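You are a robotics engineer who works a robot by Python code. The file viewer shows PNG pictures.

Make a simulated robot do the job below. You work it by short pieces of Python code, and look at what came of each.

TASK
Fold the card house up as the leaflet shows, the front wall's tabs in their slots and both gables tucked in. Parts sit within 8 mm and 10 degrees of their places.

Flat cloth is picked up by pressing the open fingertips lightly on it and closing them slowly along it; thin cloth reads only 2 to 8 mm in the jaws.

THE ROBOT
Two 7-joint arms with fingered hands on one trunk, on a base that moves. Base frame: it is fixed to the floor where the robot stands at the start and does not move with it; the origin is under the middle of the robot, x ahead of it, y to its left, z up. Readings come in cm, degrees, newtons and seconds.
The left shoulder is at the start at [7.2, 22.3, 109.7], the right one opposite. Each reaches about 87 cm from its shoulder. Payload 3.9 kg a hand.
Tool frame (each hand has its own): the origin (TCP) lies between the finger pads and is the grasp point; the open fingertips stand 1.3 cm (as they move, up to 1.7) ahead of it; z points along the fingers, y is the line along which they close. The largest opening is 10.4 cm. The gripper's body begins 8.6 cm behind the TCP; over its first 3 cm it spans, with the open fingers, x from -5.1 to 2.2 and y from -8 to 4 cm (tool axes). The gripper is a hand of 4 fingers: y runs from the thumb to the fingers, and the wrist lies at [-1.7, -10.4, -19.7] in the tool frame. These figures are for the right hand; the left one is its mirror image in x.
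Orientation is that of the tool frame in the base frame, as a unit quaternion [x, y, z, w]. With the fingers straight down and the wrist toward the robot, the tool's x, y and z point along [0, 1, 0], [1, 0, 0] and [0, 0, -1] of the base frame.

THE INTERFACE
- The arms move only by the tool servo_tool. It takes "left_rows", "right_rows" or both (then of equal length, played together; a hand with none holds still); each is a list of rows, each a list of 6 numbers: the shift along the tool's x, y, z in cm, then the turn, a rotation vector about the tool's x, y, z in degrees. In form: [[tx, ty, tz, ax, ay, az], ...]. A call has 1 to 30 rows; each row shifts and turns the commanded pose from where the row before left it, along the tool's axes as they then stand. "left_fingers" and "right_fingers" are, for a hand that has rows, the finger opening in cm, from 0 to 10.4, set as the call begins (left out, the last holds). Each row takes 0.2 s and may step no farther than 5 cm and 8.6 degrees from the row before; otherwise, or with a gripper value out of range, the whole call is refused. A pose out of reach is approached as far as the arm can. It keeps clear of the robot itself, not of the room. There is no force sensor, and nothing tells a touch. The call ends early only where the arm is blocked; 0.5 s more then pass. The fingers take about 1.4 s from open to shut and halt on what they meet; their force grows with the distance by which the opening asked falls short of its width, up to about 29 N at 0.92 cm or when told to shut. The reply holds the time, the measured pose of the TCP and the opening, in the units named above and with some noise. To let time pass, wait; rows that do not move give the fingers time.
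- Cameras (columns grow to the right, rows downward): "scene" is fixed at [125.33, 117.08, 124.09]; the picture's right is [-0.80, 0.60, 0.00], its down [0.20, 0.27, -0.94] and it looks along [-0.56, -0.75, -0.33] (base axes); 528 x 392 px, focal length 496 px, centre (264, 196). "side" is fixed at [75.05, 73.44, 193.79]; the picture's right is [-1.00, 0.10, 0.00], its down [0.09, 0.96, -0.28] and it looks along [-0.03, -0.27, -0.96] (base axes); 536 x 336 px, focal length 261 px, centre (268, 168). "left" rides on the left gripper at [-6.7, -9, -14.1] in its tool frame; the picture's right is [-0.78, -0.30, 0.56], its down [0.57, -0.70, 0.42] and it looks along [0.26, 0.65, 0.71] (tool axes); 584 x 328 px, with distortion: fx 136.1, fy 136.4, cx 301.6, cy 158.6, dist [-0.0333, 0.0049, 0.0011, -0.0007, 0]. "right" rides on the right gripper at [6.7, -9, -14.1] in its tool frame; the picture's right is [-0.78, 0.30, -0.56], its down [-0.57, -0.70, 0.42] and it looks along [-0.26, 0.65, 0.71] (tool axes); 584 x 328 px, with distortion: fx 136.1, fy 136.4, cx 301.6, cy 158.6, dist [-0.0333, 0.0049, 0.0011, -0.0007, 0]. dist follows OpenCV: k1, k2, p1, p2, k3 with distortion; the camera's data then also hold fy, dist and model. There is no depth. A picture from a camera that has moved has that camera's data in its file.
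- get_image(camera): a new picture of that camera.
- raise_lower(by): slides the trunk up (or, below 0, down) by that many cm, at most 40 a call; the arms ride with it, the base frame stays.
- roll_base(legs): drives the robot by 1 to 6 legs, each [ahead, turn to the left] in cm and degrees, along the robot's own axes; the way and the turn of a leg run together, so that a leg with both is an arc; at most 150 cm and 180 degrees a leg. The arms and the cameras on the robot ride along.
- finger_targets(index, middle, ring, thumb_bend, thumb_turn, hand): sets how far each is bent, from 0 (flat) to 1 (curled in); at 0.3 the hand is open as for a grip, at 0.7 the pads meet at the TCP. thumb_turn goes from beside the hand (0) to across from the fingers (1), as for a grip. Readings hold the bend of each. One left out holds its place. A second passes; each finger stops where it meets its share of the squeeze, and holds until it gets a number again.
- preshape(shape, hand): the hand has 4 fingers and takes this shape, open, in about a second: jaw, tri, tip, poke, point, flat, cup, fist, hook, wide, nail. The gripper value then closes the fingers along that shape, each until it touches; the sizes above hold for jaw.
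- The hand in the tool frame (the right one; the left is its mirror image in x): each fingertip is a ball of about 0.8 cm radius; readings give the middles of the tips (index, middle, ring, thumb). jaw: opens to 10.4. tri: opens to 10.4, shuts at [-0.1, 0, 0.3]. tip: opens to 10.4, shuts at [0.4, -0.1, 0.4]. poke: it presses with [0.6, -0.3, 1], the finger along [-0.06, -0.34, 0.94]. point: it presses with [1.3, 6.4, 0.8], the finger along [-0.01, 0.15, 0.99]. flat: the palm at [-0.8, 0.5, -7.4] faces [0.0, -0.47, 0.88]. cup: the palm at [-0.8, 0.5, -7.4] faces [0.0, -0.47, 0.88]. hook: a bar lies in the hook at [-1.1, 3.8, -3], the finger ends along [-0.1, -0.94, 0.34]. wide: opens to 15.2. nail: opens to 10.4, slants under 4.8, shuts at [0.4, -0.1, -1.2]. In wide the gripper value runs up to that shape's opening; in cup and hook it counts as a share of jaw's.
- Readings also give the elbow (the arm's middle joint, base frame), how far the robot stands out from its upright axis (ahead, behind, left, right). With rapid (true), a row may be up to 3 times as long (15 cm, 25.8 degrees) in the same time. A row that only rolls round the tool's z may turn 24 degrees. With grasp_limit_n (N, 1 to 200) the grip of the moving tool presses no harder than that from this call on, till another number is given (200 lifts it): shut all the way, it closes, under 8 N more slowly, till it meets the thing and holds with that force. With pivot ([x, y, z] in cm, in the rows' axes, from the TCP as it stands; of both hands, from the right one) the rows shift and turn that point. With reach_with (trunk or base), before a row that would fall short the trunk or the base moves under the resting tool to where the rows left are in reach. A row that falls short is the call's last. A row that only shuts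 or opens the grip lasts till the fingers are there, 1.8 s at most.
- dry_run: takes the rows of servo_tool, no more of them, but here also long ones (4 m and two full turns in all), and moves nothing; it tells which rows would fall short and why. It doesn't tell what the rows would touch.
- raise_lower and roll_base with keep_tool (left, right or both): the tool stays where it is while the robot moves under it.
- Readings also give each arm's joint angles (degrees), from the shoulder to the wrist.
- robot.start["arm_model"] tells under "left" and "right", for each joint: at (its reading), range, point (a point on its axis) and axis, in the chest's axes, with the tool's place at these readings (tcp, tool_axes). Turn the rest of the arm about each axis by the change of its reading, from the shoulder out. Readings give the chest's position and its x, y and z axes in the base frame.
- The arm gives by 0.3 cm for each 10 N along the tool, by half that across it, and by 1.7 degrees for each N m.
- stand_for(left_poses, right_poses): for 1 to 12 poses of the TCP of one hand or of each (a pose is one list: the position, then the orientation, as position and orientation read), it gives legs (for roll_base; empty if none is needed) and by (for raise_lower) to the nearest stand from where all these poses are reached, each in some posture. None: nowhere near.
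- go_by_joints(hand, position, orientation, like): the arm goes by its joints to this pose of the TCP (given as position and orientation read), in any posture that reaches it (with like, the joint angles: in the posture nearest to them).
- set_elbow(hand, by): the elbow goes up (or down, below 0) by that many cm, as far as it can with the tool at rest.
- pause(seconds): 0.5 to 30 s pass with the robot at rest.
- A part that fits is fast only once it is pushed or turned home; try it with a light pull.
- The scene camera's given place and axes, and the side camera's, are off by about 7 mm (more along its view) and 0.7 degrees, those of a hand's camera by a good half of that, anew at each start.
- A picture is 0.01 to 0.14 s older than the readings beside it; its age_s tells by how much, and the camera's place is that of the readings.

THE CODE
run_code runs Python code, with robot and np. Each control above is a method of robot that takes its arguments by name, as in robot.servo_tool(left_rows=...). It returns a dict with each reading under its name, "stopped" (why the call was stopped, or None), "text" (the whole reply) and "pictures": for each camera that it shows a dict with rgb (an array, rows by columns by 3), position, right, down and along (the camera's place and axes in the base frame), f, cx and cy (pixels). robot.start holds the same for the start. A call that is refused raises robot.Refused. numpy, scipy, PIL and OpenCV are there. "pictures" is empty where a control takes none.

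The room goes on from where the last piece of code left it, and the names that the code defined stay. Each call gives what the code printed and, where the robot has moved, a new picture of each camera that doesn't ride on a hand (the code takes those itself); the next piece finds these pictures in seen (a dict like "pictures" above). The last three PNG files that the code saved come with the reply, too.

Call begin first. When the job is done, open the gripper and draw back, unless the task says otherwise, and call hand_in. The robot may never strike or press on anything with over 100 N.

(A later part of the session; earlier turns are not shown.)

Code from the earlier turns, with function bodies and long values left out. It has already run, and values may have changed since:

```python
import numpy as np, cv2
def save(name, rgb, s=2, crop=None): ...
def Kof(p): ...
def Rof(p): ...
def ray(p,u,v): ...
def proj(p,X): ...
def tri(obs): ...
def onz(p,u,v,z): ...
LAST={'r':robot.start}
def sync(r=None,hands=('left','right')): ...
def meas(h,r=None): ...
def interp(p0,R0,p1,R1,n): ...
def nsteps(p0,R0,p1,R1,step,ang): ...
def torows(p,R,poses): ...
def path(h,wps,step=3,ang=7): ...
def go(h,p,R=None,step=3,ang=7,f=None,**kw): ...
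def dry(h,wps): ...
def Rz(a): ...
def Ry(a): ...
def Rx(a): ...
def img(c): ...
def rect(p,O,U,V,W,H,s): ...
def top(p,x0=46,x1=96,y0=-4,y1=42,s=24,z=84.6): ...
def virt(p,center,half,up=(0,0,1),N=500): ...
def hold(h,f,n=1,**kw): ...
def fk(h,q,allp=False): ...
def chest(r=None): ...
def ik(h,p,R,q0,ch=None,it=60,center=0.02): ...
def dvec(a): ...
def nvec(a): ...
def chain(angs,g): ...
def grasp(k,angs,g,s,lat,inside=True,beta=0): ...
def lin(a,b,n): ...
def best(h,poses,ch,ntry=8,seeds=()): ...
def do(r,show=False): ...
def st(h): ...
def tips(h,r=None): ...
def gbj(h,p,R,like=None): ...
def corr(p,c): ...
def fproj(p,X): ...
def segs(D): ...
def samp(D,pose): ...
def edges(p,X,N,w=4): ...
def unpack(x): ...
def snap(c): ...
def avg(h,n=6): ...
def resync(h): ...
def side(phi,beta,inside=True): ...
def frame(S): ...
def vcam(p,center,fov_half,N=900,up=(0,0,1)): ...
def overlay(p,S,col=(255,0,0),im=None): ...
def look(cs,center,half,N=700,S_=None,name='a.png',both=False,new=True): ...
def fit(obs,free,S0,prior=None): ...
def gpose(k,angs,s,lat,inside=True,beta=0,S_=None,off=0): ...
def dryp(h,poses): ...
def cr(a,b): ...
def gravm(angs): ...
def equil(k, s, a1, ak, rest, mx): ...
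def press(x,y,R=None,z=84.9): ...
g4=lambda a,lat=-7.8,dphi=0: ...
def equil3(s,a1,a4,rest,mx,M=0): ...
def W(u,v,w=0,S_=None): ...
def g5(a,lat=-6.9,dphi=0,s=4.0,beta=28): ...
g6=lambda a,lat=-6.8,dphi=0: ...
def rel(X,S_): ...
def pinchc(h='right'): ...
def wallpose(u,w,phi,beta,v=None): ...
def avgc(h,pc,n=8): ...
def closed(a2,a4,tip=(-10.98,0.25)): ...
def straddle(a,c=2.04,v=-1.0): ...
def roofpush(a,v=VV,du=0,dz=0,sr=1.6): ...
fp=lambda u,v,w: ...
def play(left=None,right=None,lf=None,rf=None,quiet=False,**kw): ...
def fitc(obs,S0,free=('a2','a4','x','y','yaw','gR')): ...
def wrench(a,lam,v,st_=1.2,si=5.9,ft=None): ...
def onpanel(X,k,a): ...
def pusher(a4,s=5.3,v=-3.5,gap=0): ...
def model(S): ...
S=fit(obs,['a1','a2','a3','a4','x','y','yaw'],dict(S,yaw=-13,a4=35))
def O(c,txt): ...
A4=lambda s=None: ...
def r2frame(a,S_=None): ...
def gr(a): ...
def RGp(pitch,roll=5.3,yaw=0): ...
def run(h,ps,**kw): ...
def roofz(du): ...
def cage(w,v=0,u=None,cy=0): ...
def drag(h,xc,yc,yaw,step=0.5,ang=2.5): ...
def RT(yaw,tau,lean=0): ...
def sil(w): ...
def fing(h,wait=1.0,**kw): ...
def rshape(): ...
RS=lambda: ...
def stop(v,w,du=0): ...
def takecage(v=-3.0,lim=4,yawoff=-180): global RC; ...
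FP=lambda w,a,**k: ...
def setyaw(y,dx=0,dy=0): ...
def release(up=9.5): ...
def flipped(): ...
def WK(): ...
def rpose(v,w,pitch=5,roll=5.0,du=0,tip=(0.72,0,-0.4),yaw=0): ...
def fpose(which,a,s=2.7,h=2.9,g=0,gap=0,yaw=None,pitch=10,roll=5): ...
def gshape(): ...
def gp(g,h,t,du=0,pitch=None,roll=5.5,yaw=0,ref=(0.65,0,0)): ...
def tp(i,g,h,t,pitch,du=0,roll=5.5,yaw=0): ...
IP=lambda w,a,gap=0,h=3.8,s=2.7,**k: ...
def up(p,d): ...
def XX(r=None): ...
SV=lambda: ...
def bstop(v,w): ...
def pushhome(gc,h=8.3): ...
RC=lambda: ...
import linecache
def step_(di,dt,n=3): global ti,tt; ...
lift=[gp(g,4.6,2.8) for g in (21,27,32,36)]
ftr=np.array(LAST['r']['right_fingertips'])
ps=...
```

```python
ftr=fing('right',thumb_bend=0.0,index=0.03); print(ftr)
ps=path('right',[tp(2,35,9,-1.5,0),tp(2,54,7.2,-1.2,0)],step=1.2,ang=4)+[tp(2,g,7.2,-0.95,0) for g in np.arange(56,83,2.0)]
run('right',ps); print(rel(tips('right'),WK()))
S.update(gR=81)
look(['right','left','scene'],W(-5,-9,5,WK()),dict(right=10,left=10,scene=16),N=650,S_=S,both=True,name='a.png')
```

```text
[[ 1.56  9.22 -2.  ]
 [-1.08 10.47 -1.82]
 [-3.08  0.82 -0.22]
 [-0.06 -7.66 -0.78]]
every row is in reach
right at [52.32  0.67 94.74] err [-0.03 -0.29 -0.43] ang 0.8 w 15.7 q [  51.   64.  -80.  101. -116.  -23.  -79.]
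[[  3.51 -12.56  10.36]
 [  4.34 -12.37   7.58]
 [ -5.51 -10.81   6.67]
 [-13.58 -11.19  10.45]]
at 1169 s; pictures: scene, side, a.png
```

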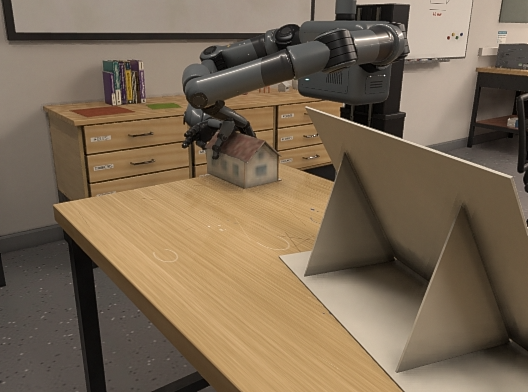

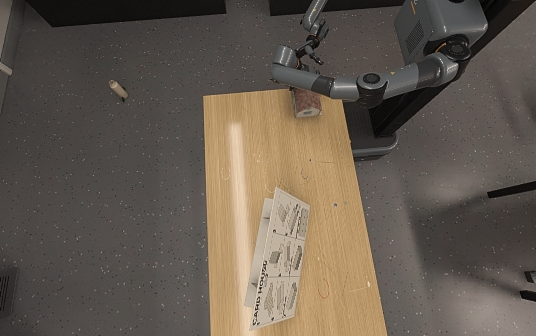

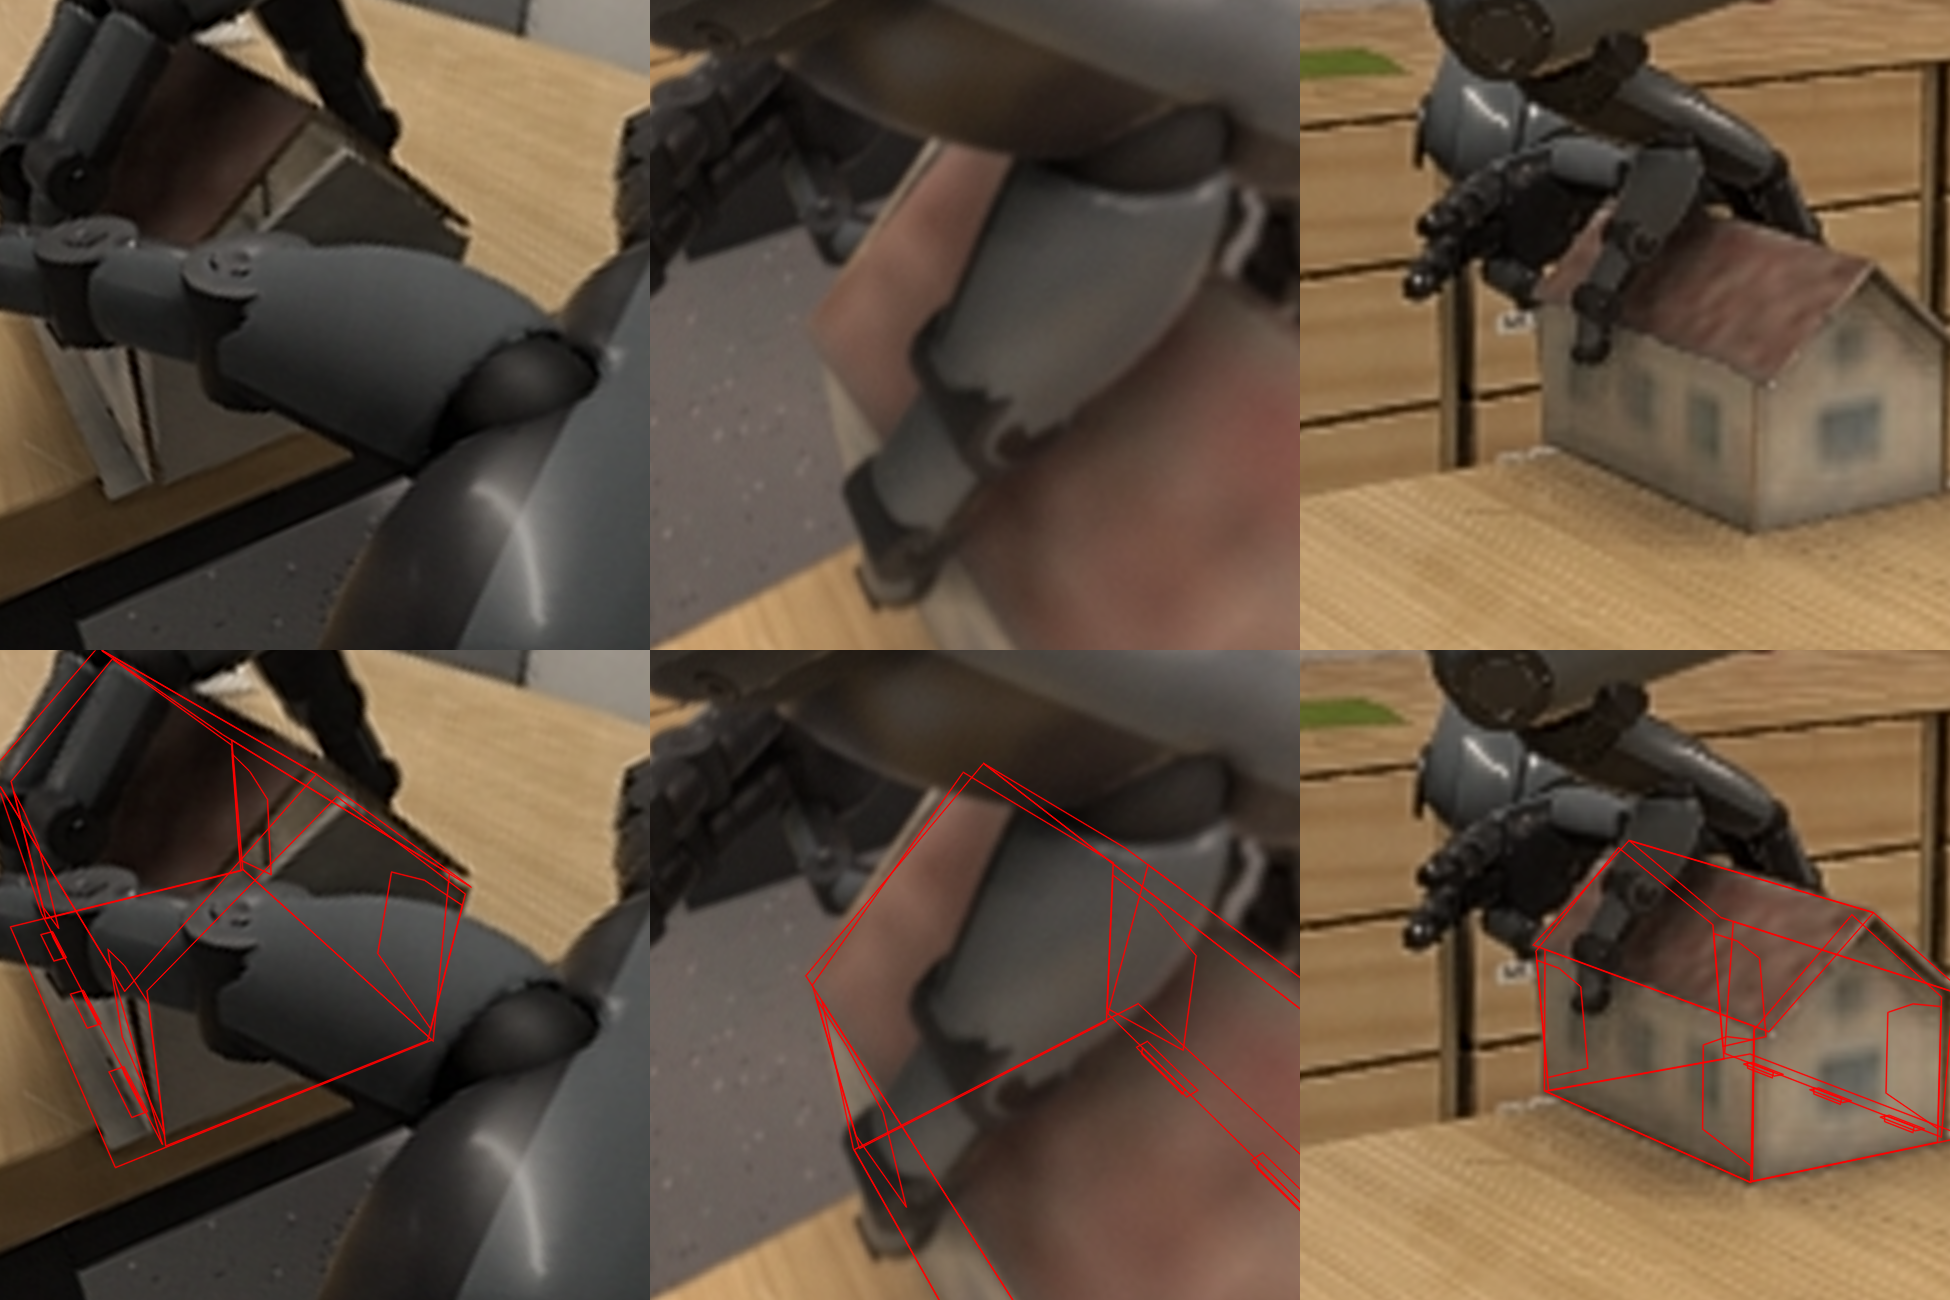

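```python
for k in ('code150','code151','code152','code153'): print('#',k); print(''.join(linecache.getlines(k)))
run('right',path('right',[tp(2,70,7.0,-1.5,0),tp(2,45,8,-5,0)],step=0.8))
run('right',path('right',[rpose(-23,3,pitch=0,yaw=-30,du=-2),SV()],step=2))
S.update(gR=79)
look(['right','scene'],W(-7,-9,5.5,WK()),dict(right=8,scene=16),N=800,S_=S,both=True,name='a.png')
```

```text
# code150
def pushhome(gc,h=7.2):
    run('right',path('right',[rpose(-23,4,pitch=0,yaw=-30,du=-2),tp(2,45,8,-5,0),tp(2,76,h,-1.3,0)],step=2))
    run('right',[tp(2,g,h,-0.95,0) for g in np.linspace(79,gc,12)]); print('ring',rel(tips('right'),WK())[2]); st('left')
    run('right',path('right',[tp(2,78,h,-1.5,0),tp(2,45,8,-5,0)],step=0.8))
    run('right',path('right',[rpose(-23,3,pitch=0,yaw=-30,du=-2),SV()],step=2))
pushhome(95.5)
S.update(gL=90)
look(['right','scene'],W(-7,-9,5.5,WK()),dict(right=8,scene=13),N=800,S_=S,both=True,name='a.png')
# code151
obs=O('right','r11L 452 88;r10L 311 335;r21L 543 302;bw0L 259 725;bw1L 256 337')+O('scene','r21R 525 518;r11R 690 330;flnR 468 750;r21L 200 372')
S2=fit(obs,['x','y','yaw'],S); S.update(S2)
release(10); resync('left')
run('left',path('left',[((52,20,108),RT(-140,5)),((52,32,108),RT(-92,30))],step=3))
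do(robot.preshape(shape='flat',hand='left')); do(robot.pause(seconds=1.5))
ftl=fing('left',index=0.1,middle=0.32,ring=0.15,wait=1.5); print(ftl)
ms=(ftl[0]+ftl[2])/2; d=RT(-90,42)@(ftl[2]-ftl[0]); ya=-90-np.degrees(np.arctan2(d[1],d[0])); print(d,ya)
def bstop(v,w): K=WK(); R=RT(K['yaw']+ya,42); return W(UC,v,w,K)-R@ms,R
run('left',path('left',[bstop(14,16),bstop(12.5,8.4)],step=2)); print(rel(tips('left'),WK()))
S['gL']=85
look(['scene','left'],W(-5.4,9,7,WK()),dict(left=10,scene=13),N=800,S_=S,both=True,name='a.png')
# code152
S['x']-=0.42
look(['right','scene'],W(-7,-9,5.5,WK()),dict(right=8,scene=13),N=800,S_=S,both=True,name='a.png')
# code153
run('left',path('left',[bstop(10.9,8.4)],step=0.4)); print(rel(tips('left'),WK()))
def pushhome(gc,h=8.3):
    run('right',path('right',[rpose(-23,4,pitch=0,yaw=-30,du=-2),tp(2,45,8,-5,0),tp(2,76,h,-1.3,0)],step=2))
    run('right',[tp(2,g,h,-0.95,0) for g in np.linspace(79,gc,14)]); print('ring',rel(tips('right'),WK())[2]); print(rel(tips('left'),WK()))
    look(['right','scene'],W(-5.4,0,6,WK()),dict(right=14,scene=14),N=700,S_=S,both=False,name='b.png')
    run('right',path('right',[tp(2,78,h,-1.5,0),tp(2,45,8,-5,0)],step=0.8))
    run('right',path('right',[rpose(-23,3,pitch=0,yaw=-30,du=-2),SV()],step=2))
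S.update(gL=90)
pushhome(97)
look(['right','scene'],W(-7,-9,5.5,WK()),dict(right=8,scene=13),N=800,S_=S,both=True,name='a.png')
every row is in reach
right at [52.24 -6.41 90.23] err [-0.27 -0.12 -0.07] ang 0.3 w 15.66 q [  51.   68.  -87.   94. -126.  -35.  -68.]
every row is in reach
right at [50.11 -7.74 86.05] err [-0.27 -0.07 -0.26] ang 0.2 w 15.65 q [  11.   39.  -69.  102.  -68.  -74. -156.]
at 1175 s; pictures: scene, side, a.png
```

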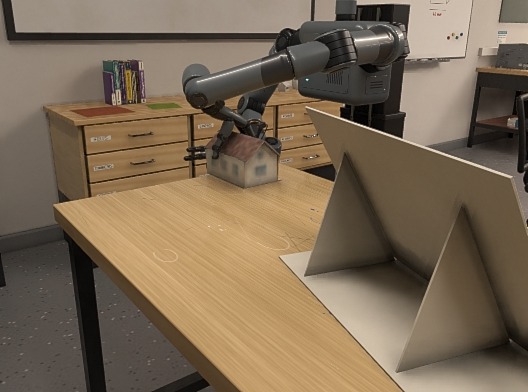

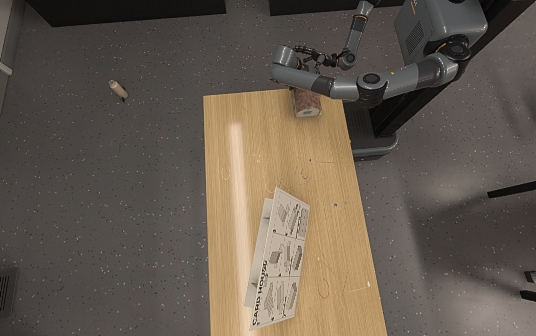

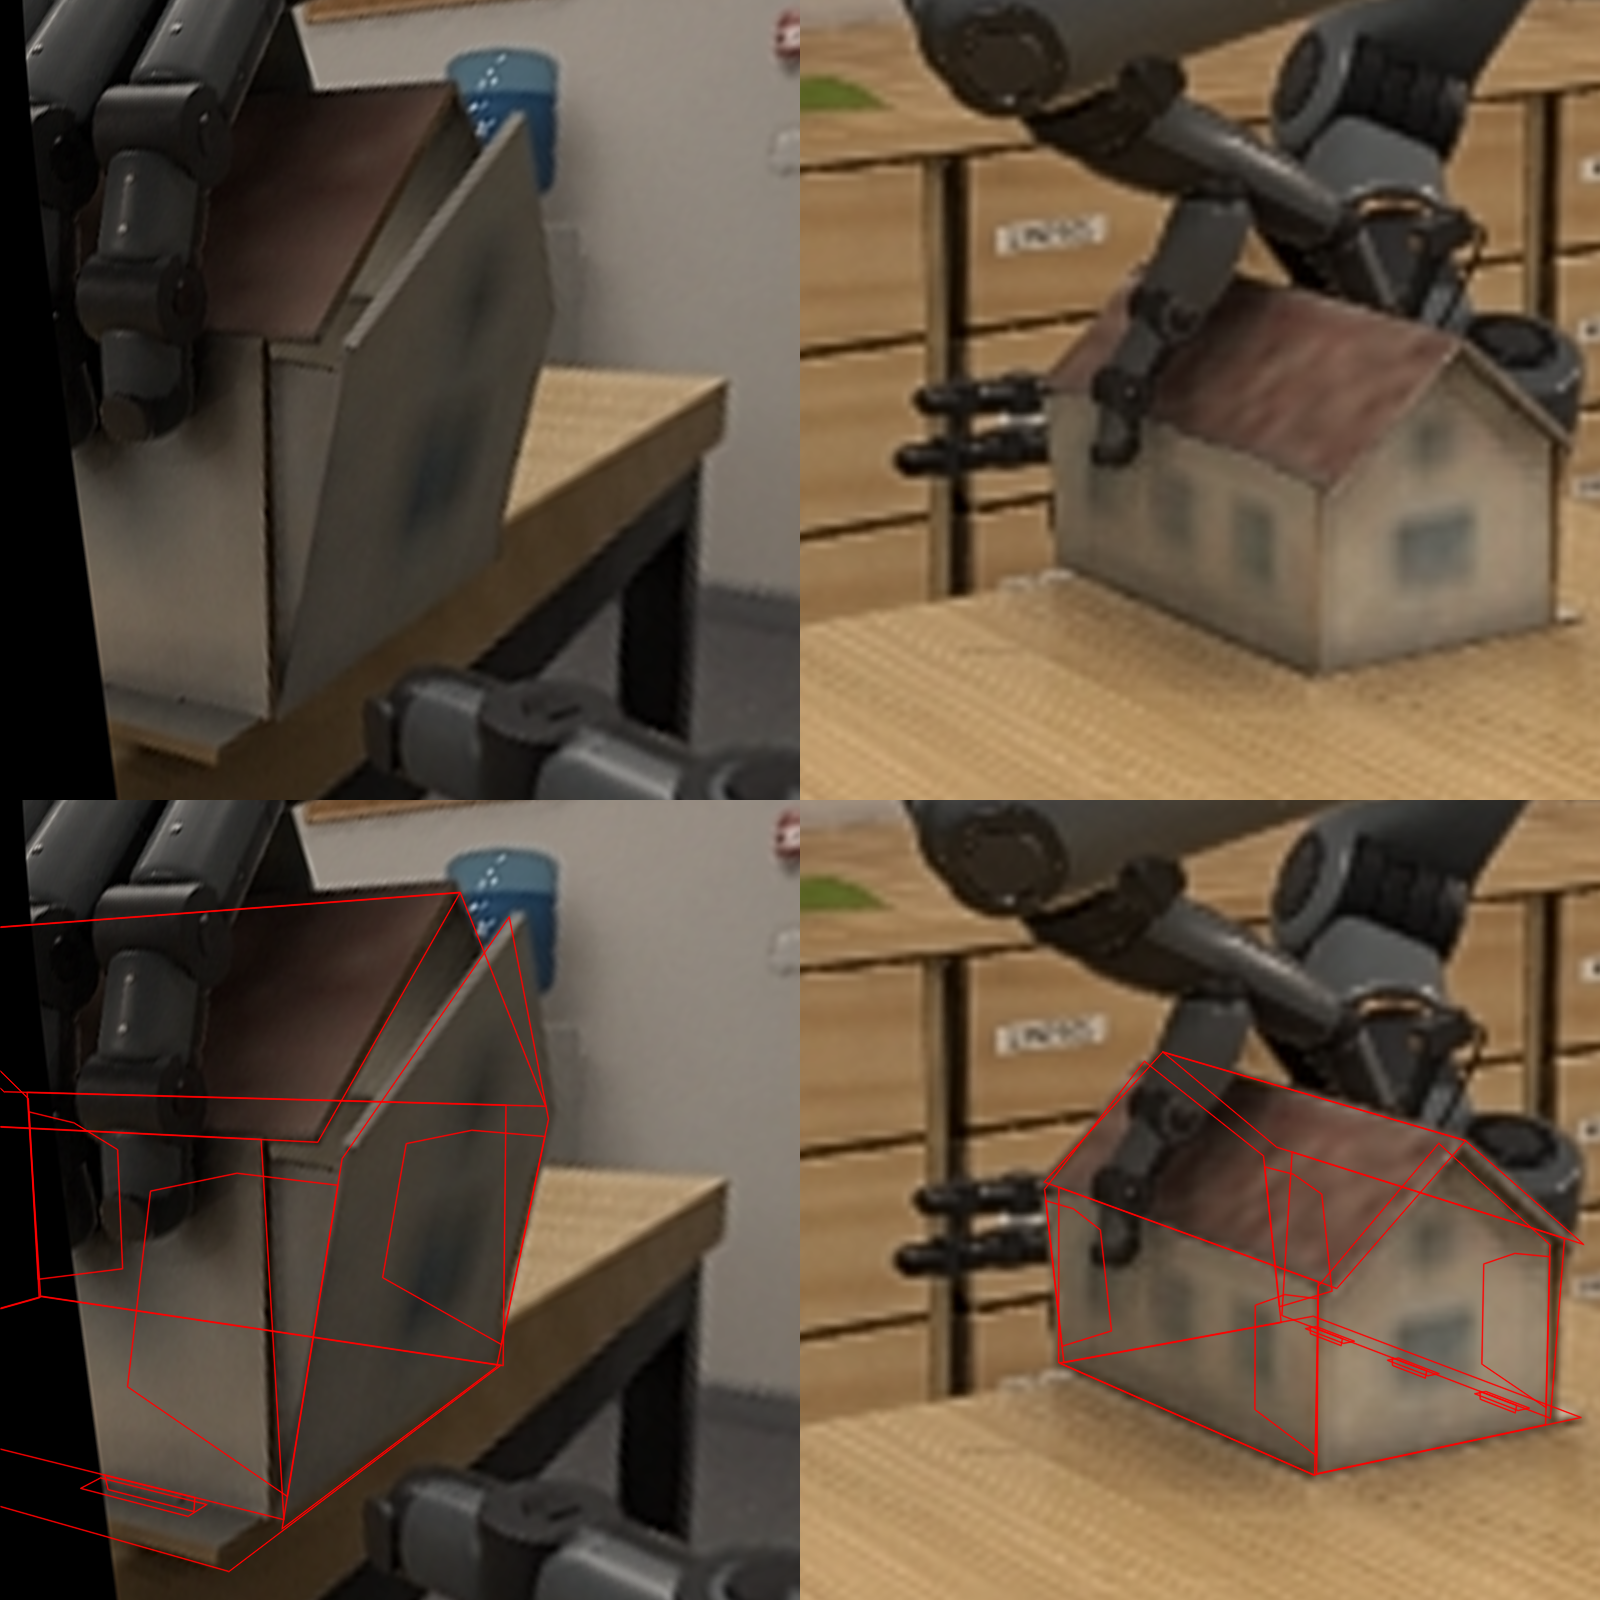

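```python
release(10); resync('left')
run('left',path('left',[((52,20,108),RT(-140,5)),((52,32,108),RT(-92,30))],step=3))
do(robot.preshape(shape='flat',hand='left')); do(robot.pause(seconds=1.5))
ftl=fing('left',index=0.1,middle=0.32,ring=0.15,wait=1.5); print(ftl)
ms=(ftl[0]+ftl[2])/2; d=RT(-90,42)@(ftl[2]-ftl[0]); ya=-90-np.degrees(np.arctan2(d[1],d[0])); print(d,ya)
run('left',path('left',[bstop(14,16),bstop(12.8,8.4)],step=2)); print(rel(tips('left'),WK()))
S['gR']=77
look(['scene','left','right'],W(-5.4,0,6,WK()),dict(left=15,scene=15,right=13),N=650,S_=S,both=True,name='a.png')
```

```text
every row is in reach
left at [ 52.25   8.21 100.87] err [ 0.09 -0.09  0.04] ang 0.4 w 14.0 q [ 91.  40. -89.  60. -52. 110.  42.]
every row is in reach
left at [ 52.04  31.92 107.84] err [ 0.04 -0.08 -0.16] ang 0.3 w 14.0 q [ 96.  85. -90.  87. -65.  87. 108.]
[[-1.48  8.53 -1.34]
 [ 1.1   5.66  0.4 ]
 [ 3.66  8.57 -1.19]
 [-4.07  5.58 -4.69]]
[ 5.14  0.07 -0.14] -90.78741958013815
every row is in reach
left at [51.17 31.03 98.25] err [-0.06 -0.1   0.04] ang 0.3 w 3.71 q [ 92.  79. -97.  93. -78.  80. 120.]
[[ -8.05  12.69   8.53]
 [ -5.42  15.95   9.14]
 [ -2.89  12.55   8.33]
 [-10.63  12.7   13.  ]]
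at 1191 s; pictures: scene, side, a.png
```

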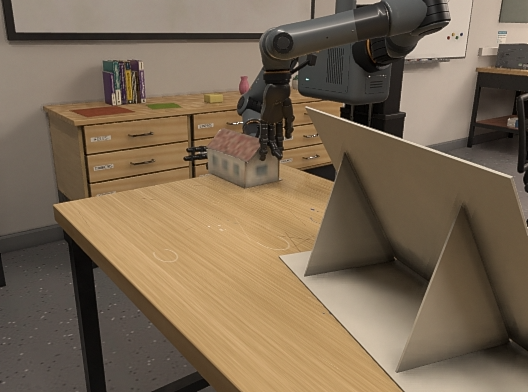

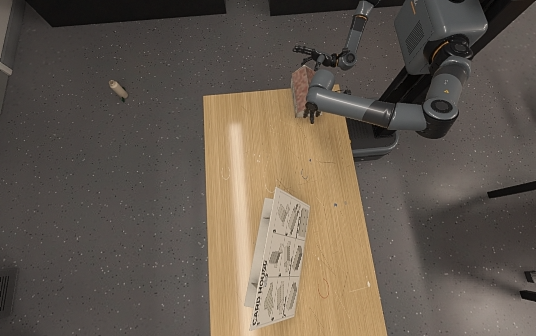

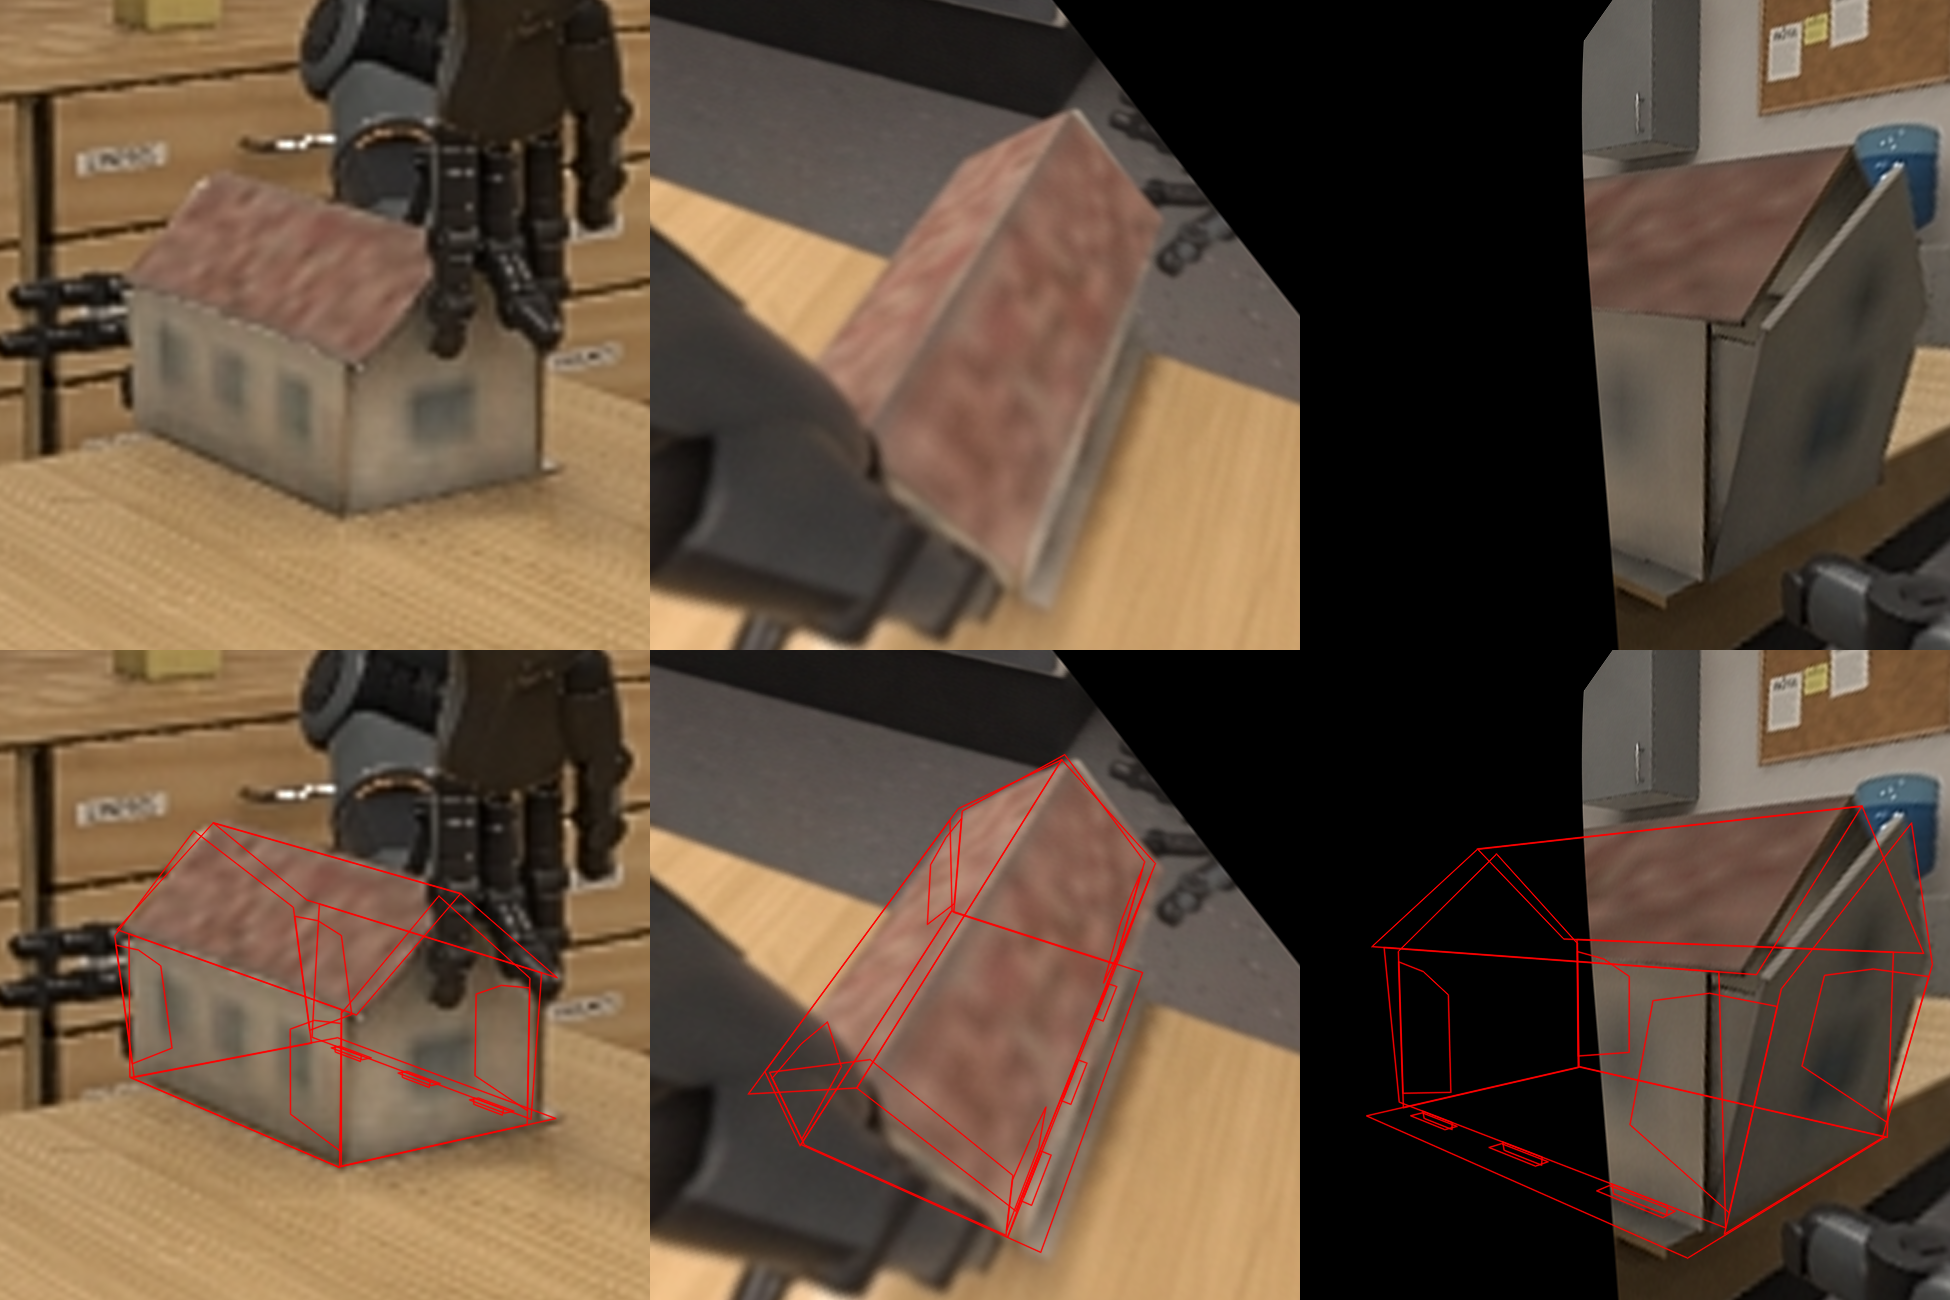

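```python
obs=O('right','r11R 553 146;r21R 443 323;flnR 365 603;flfR 584 484')+O('scene','r10L 360 366;flfL 345 518;flnL 562 468;flfR 135 428;r11R 217 172')+O('left','r11R 424 110;r21R 512 214;flnL 400 608')
S1=fit(obs,['x','y','yaw'],S); S.update(x=S1['x'],y=S1['y'],yaw=S1['yaw'])
run('left',path('left',[bstop(12.2,8.4),bstop(11.2,8.4)],step=0.3)); print(rel(tips('left'),WK()))
look(['scene','left','right'],W(-5.4,0,6,WK()),dict(left=15,scene=15,right=13),N=650,S_=S,both=True,name='a.png')
```

```text
{'x': 57.68, 'y': 11.24, 'yaw': 0.87} res [0.23 0.05 0.32 0.23 0.13 0.13 0.04 0.16 0.16 0.22 0.11 0.16]
every row is in reach
left at [51.04 29.45 98.15] err [ 0.02 -0.11 -0.06] ang 0.5 w 3.71 q [ 93.  77. -96.  94. -78.  80. 122.]
[[ -7.91  11.06   8.45]
 [ -5.31  14.34   9.05]
 [ -2.59  10.95   8.28]
 [-10.49  11.05  12.92]]
at 1193 s; pictures: scene, side, a.png
```

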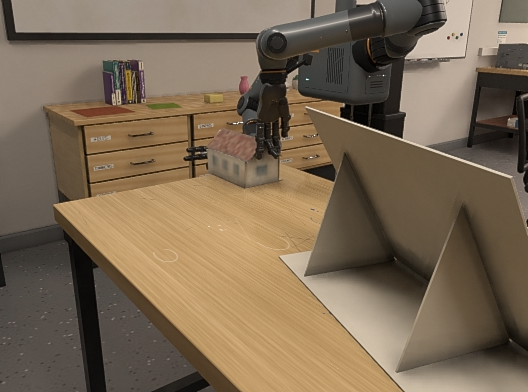

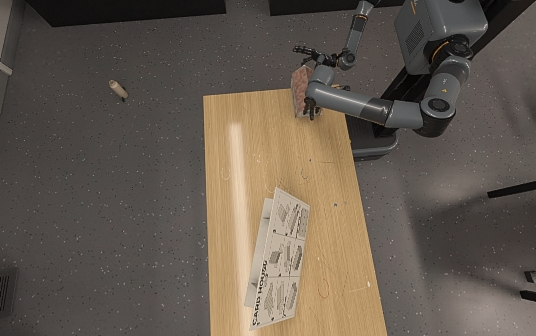

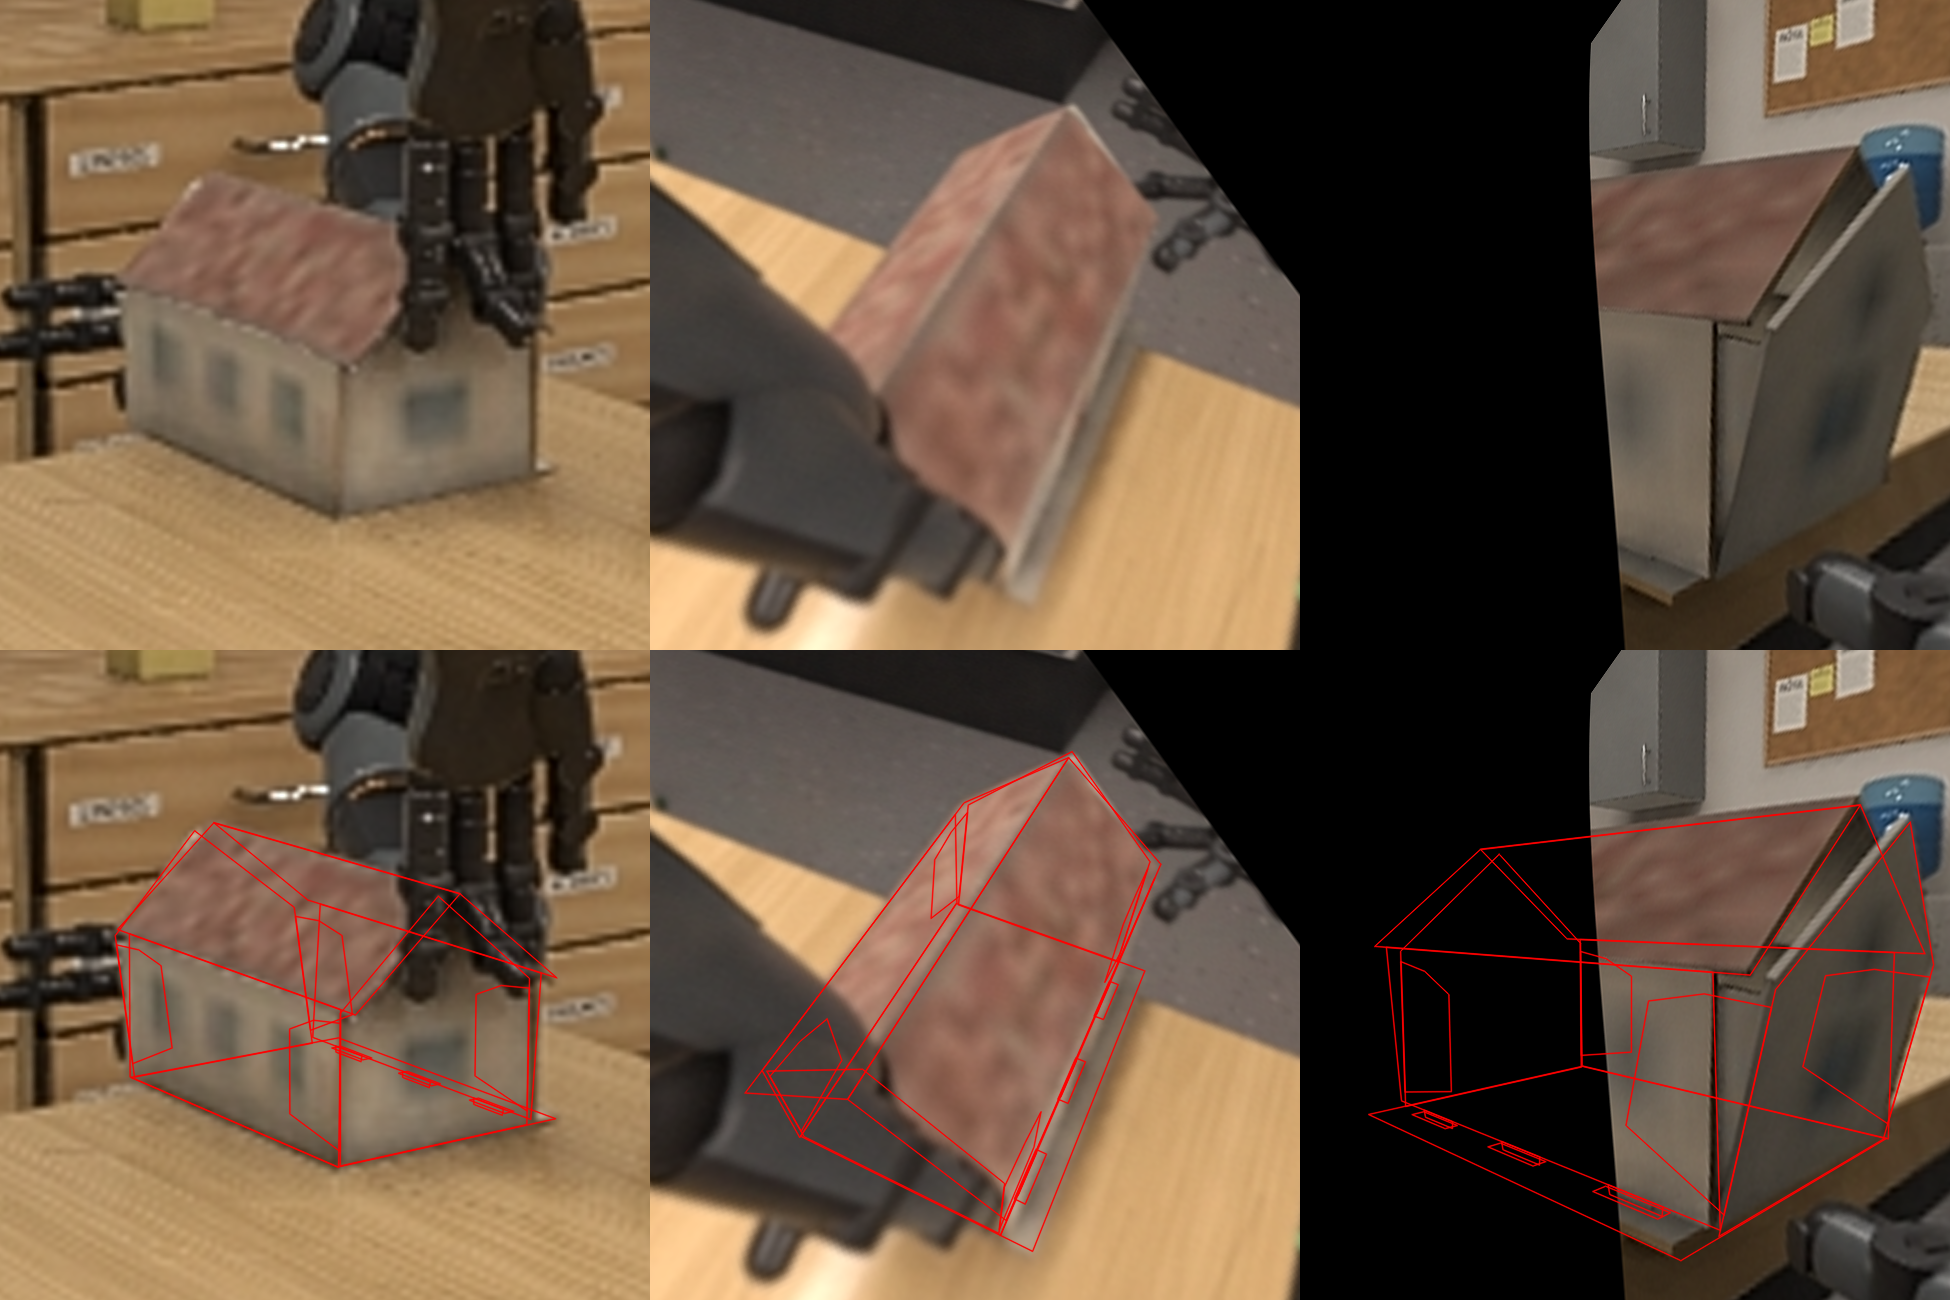

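```python
run('left',path('left',[bstop(10.85,8.4)],step=0.3)); print(rel(tips('left'),WK()))
S.update(gR=88)
pushhome(91)
look(['right','scene'],W(-7,-9,5.5,WK()),dict(right=8,scene=16),N=800,S_=S,both=True,name='a.png')
```

```text
every row is in reach
left at [50.85 29.14 98.02] err [-0.18 -0.07 -0.19] ang 0.5 w 3.71 q [ 93.  77. -96.  94. -78.  80. 123.]
[[ -8.11  10.76   8.32]
 [ -5.5   14.04   8.92]
 [ -2.79  10.64   8.15]
 [-10.68  10.75  12.79]]
every row is in reach
right at [51.86 -0.4  95.77] err [-0.08 -0.05 -0.14] ang 0.4 w 15.65 q [  49.   67.  -77.  103. -118.  -23.  -77.]
every row is in reach
right at [51.97  1.8  96.37] err [ 0.06 -0.32 -0.12] ang 0.5 w 15.65 q [  48.   64.  -74.  103. -115.  -20.  -82.]
ring [-5.65 -9.78  8.34]
[[ -8.08  11.     8.34]
 [ -5.43  14.43   9.13]
 [ -2.81  10.39   8.17]
 [-10.67  10.97  12.8 ]]
every row is in reach
right at [51.93 -6.48 90.15] err [-0.1  -0.21 -0.15] ang 0.2 w 15.65 q [  50.   68.  -86.   95. -126.  -35.  -69.]
every row is in reach
right at [49.72 -7.81 86.27] err [-0.18 -0.17 -0.04] ang 0.6 w 15.65 q [   8.   38.  -67.  102.  -69.  -73. -157.]
at 1206 s; pictures: scene, side, b.png, a.png
```

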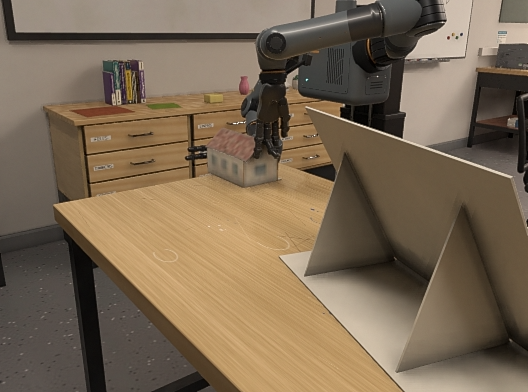

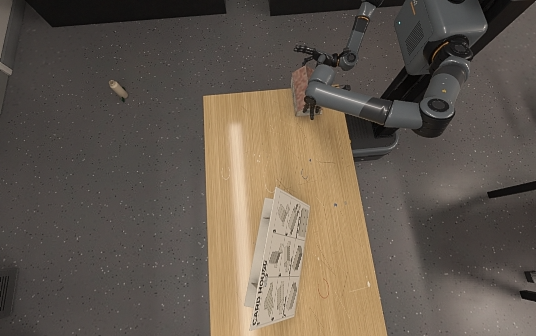

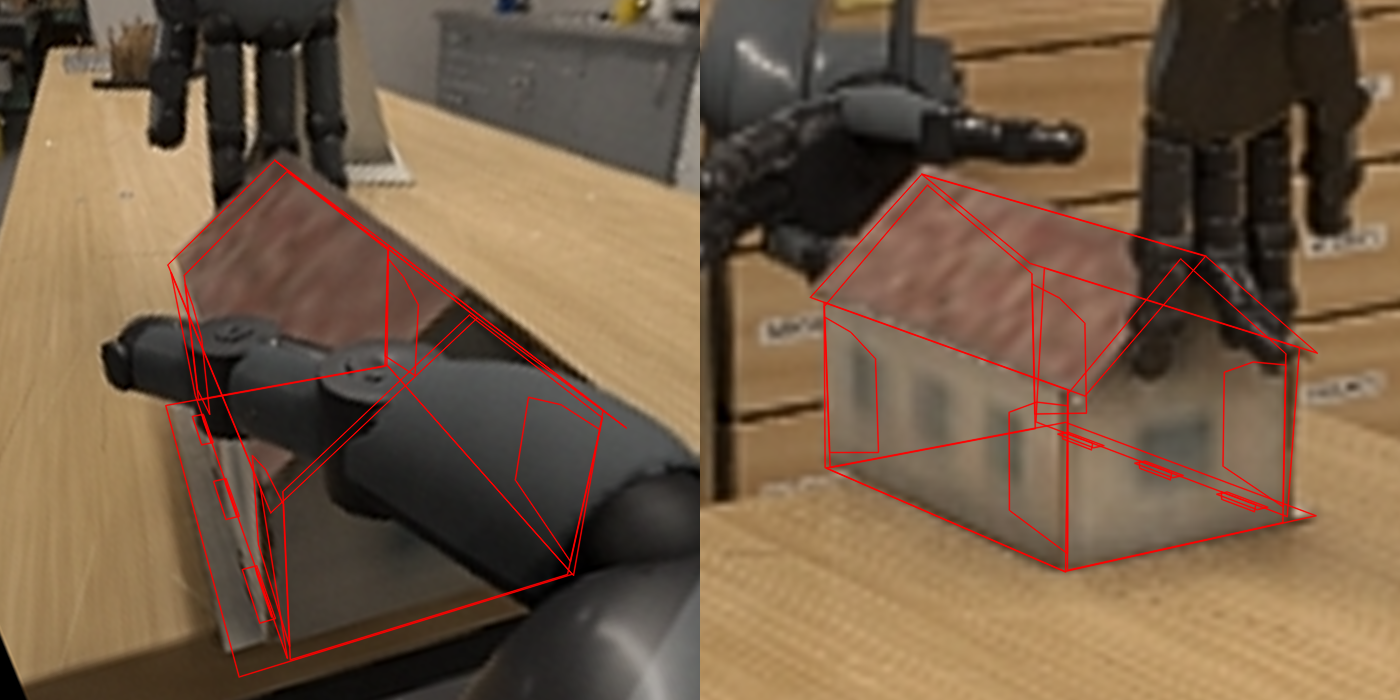

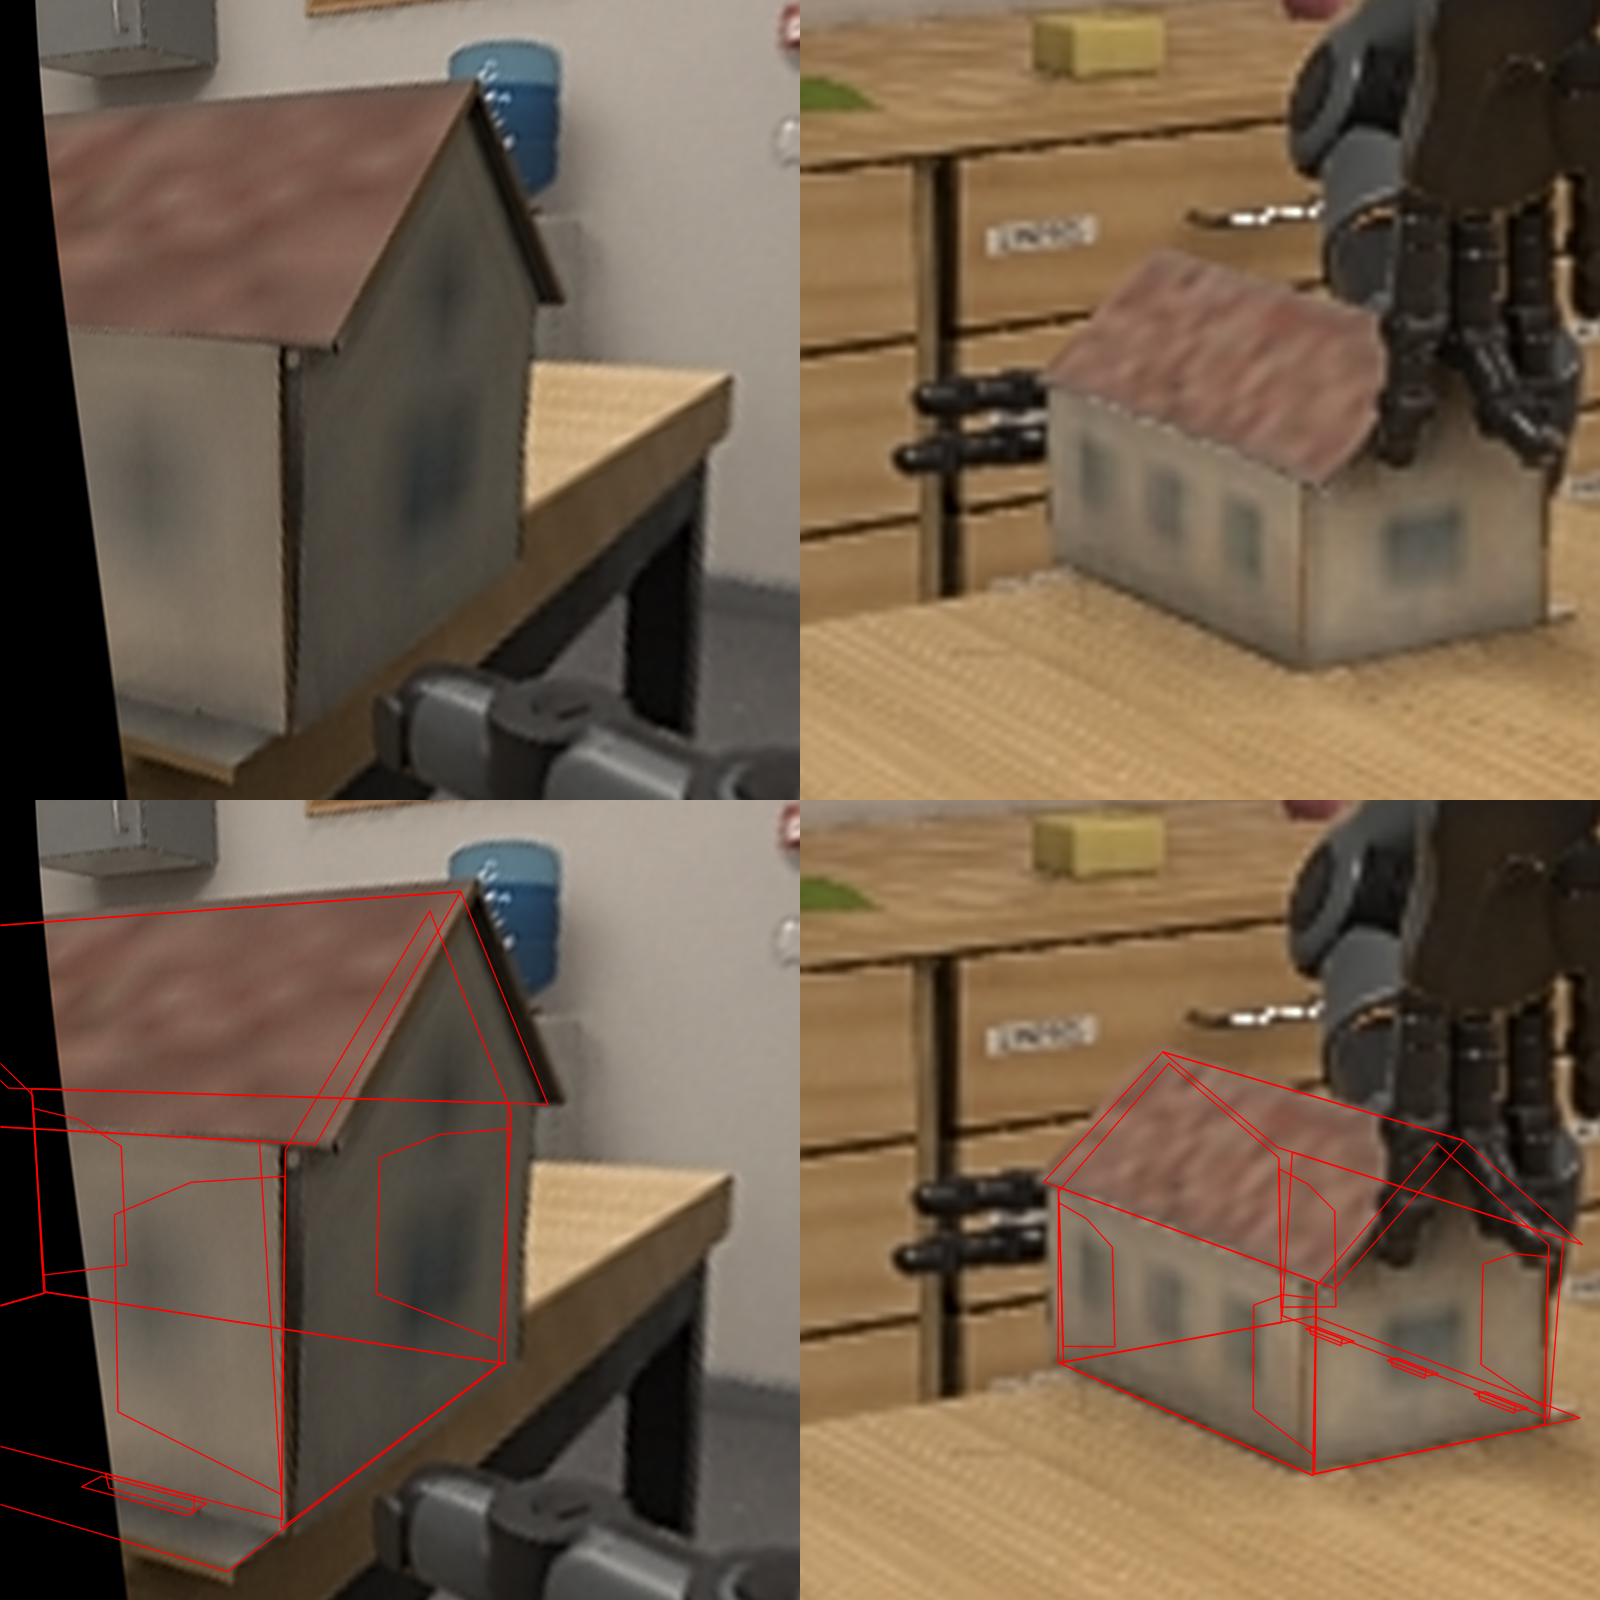

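```python
S.update(gR=90)
pushhome(96.5)
look(['right'],W(-6,-9,5.5,WK()),8,N=1100,name='a.png')
```

```text
every row is in reach
right at [51.82 -0.6  95.85] err [-0.12 -0.25 -0.06] ang 0.3 w 15.65 q [  48.   67.  -75.  104. -120.  -22.  -75.]
every row is in reach
right at [51.81  2.53 96.12] err [-0.08 -0.39 -0.41] ang 0.4 w 15.65 q [  47.   62.  -73.  103. -115.  -18.  -83.]
ring [-5.9  -9.07  8.06]
[[ -7.92  11.03   8.43]
 [ -5.34  14.4    9.2 ]
 [ -2.59  10.45   8.33]
 [-10.51  10.99  12.89]]
every row is in reach
right at [51.92 -6.55 90.07] err [-0.11 -0.28 -0.23] ang 0.2 w 15.65 q [  48.   68.  -83.   95. -128.  -34.  -67.]
every row is in reach
right at [49.73 -8.08 86.36] err [-0.17 -0.44  0.05] ang 0.3 w 15.65 q [   6.   37.  -64.  102.  -72.  -71. -158.]
at 1219 s; pictures: scene, side, b.png, a.png
```

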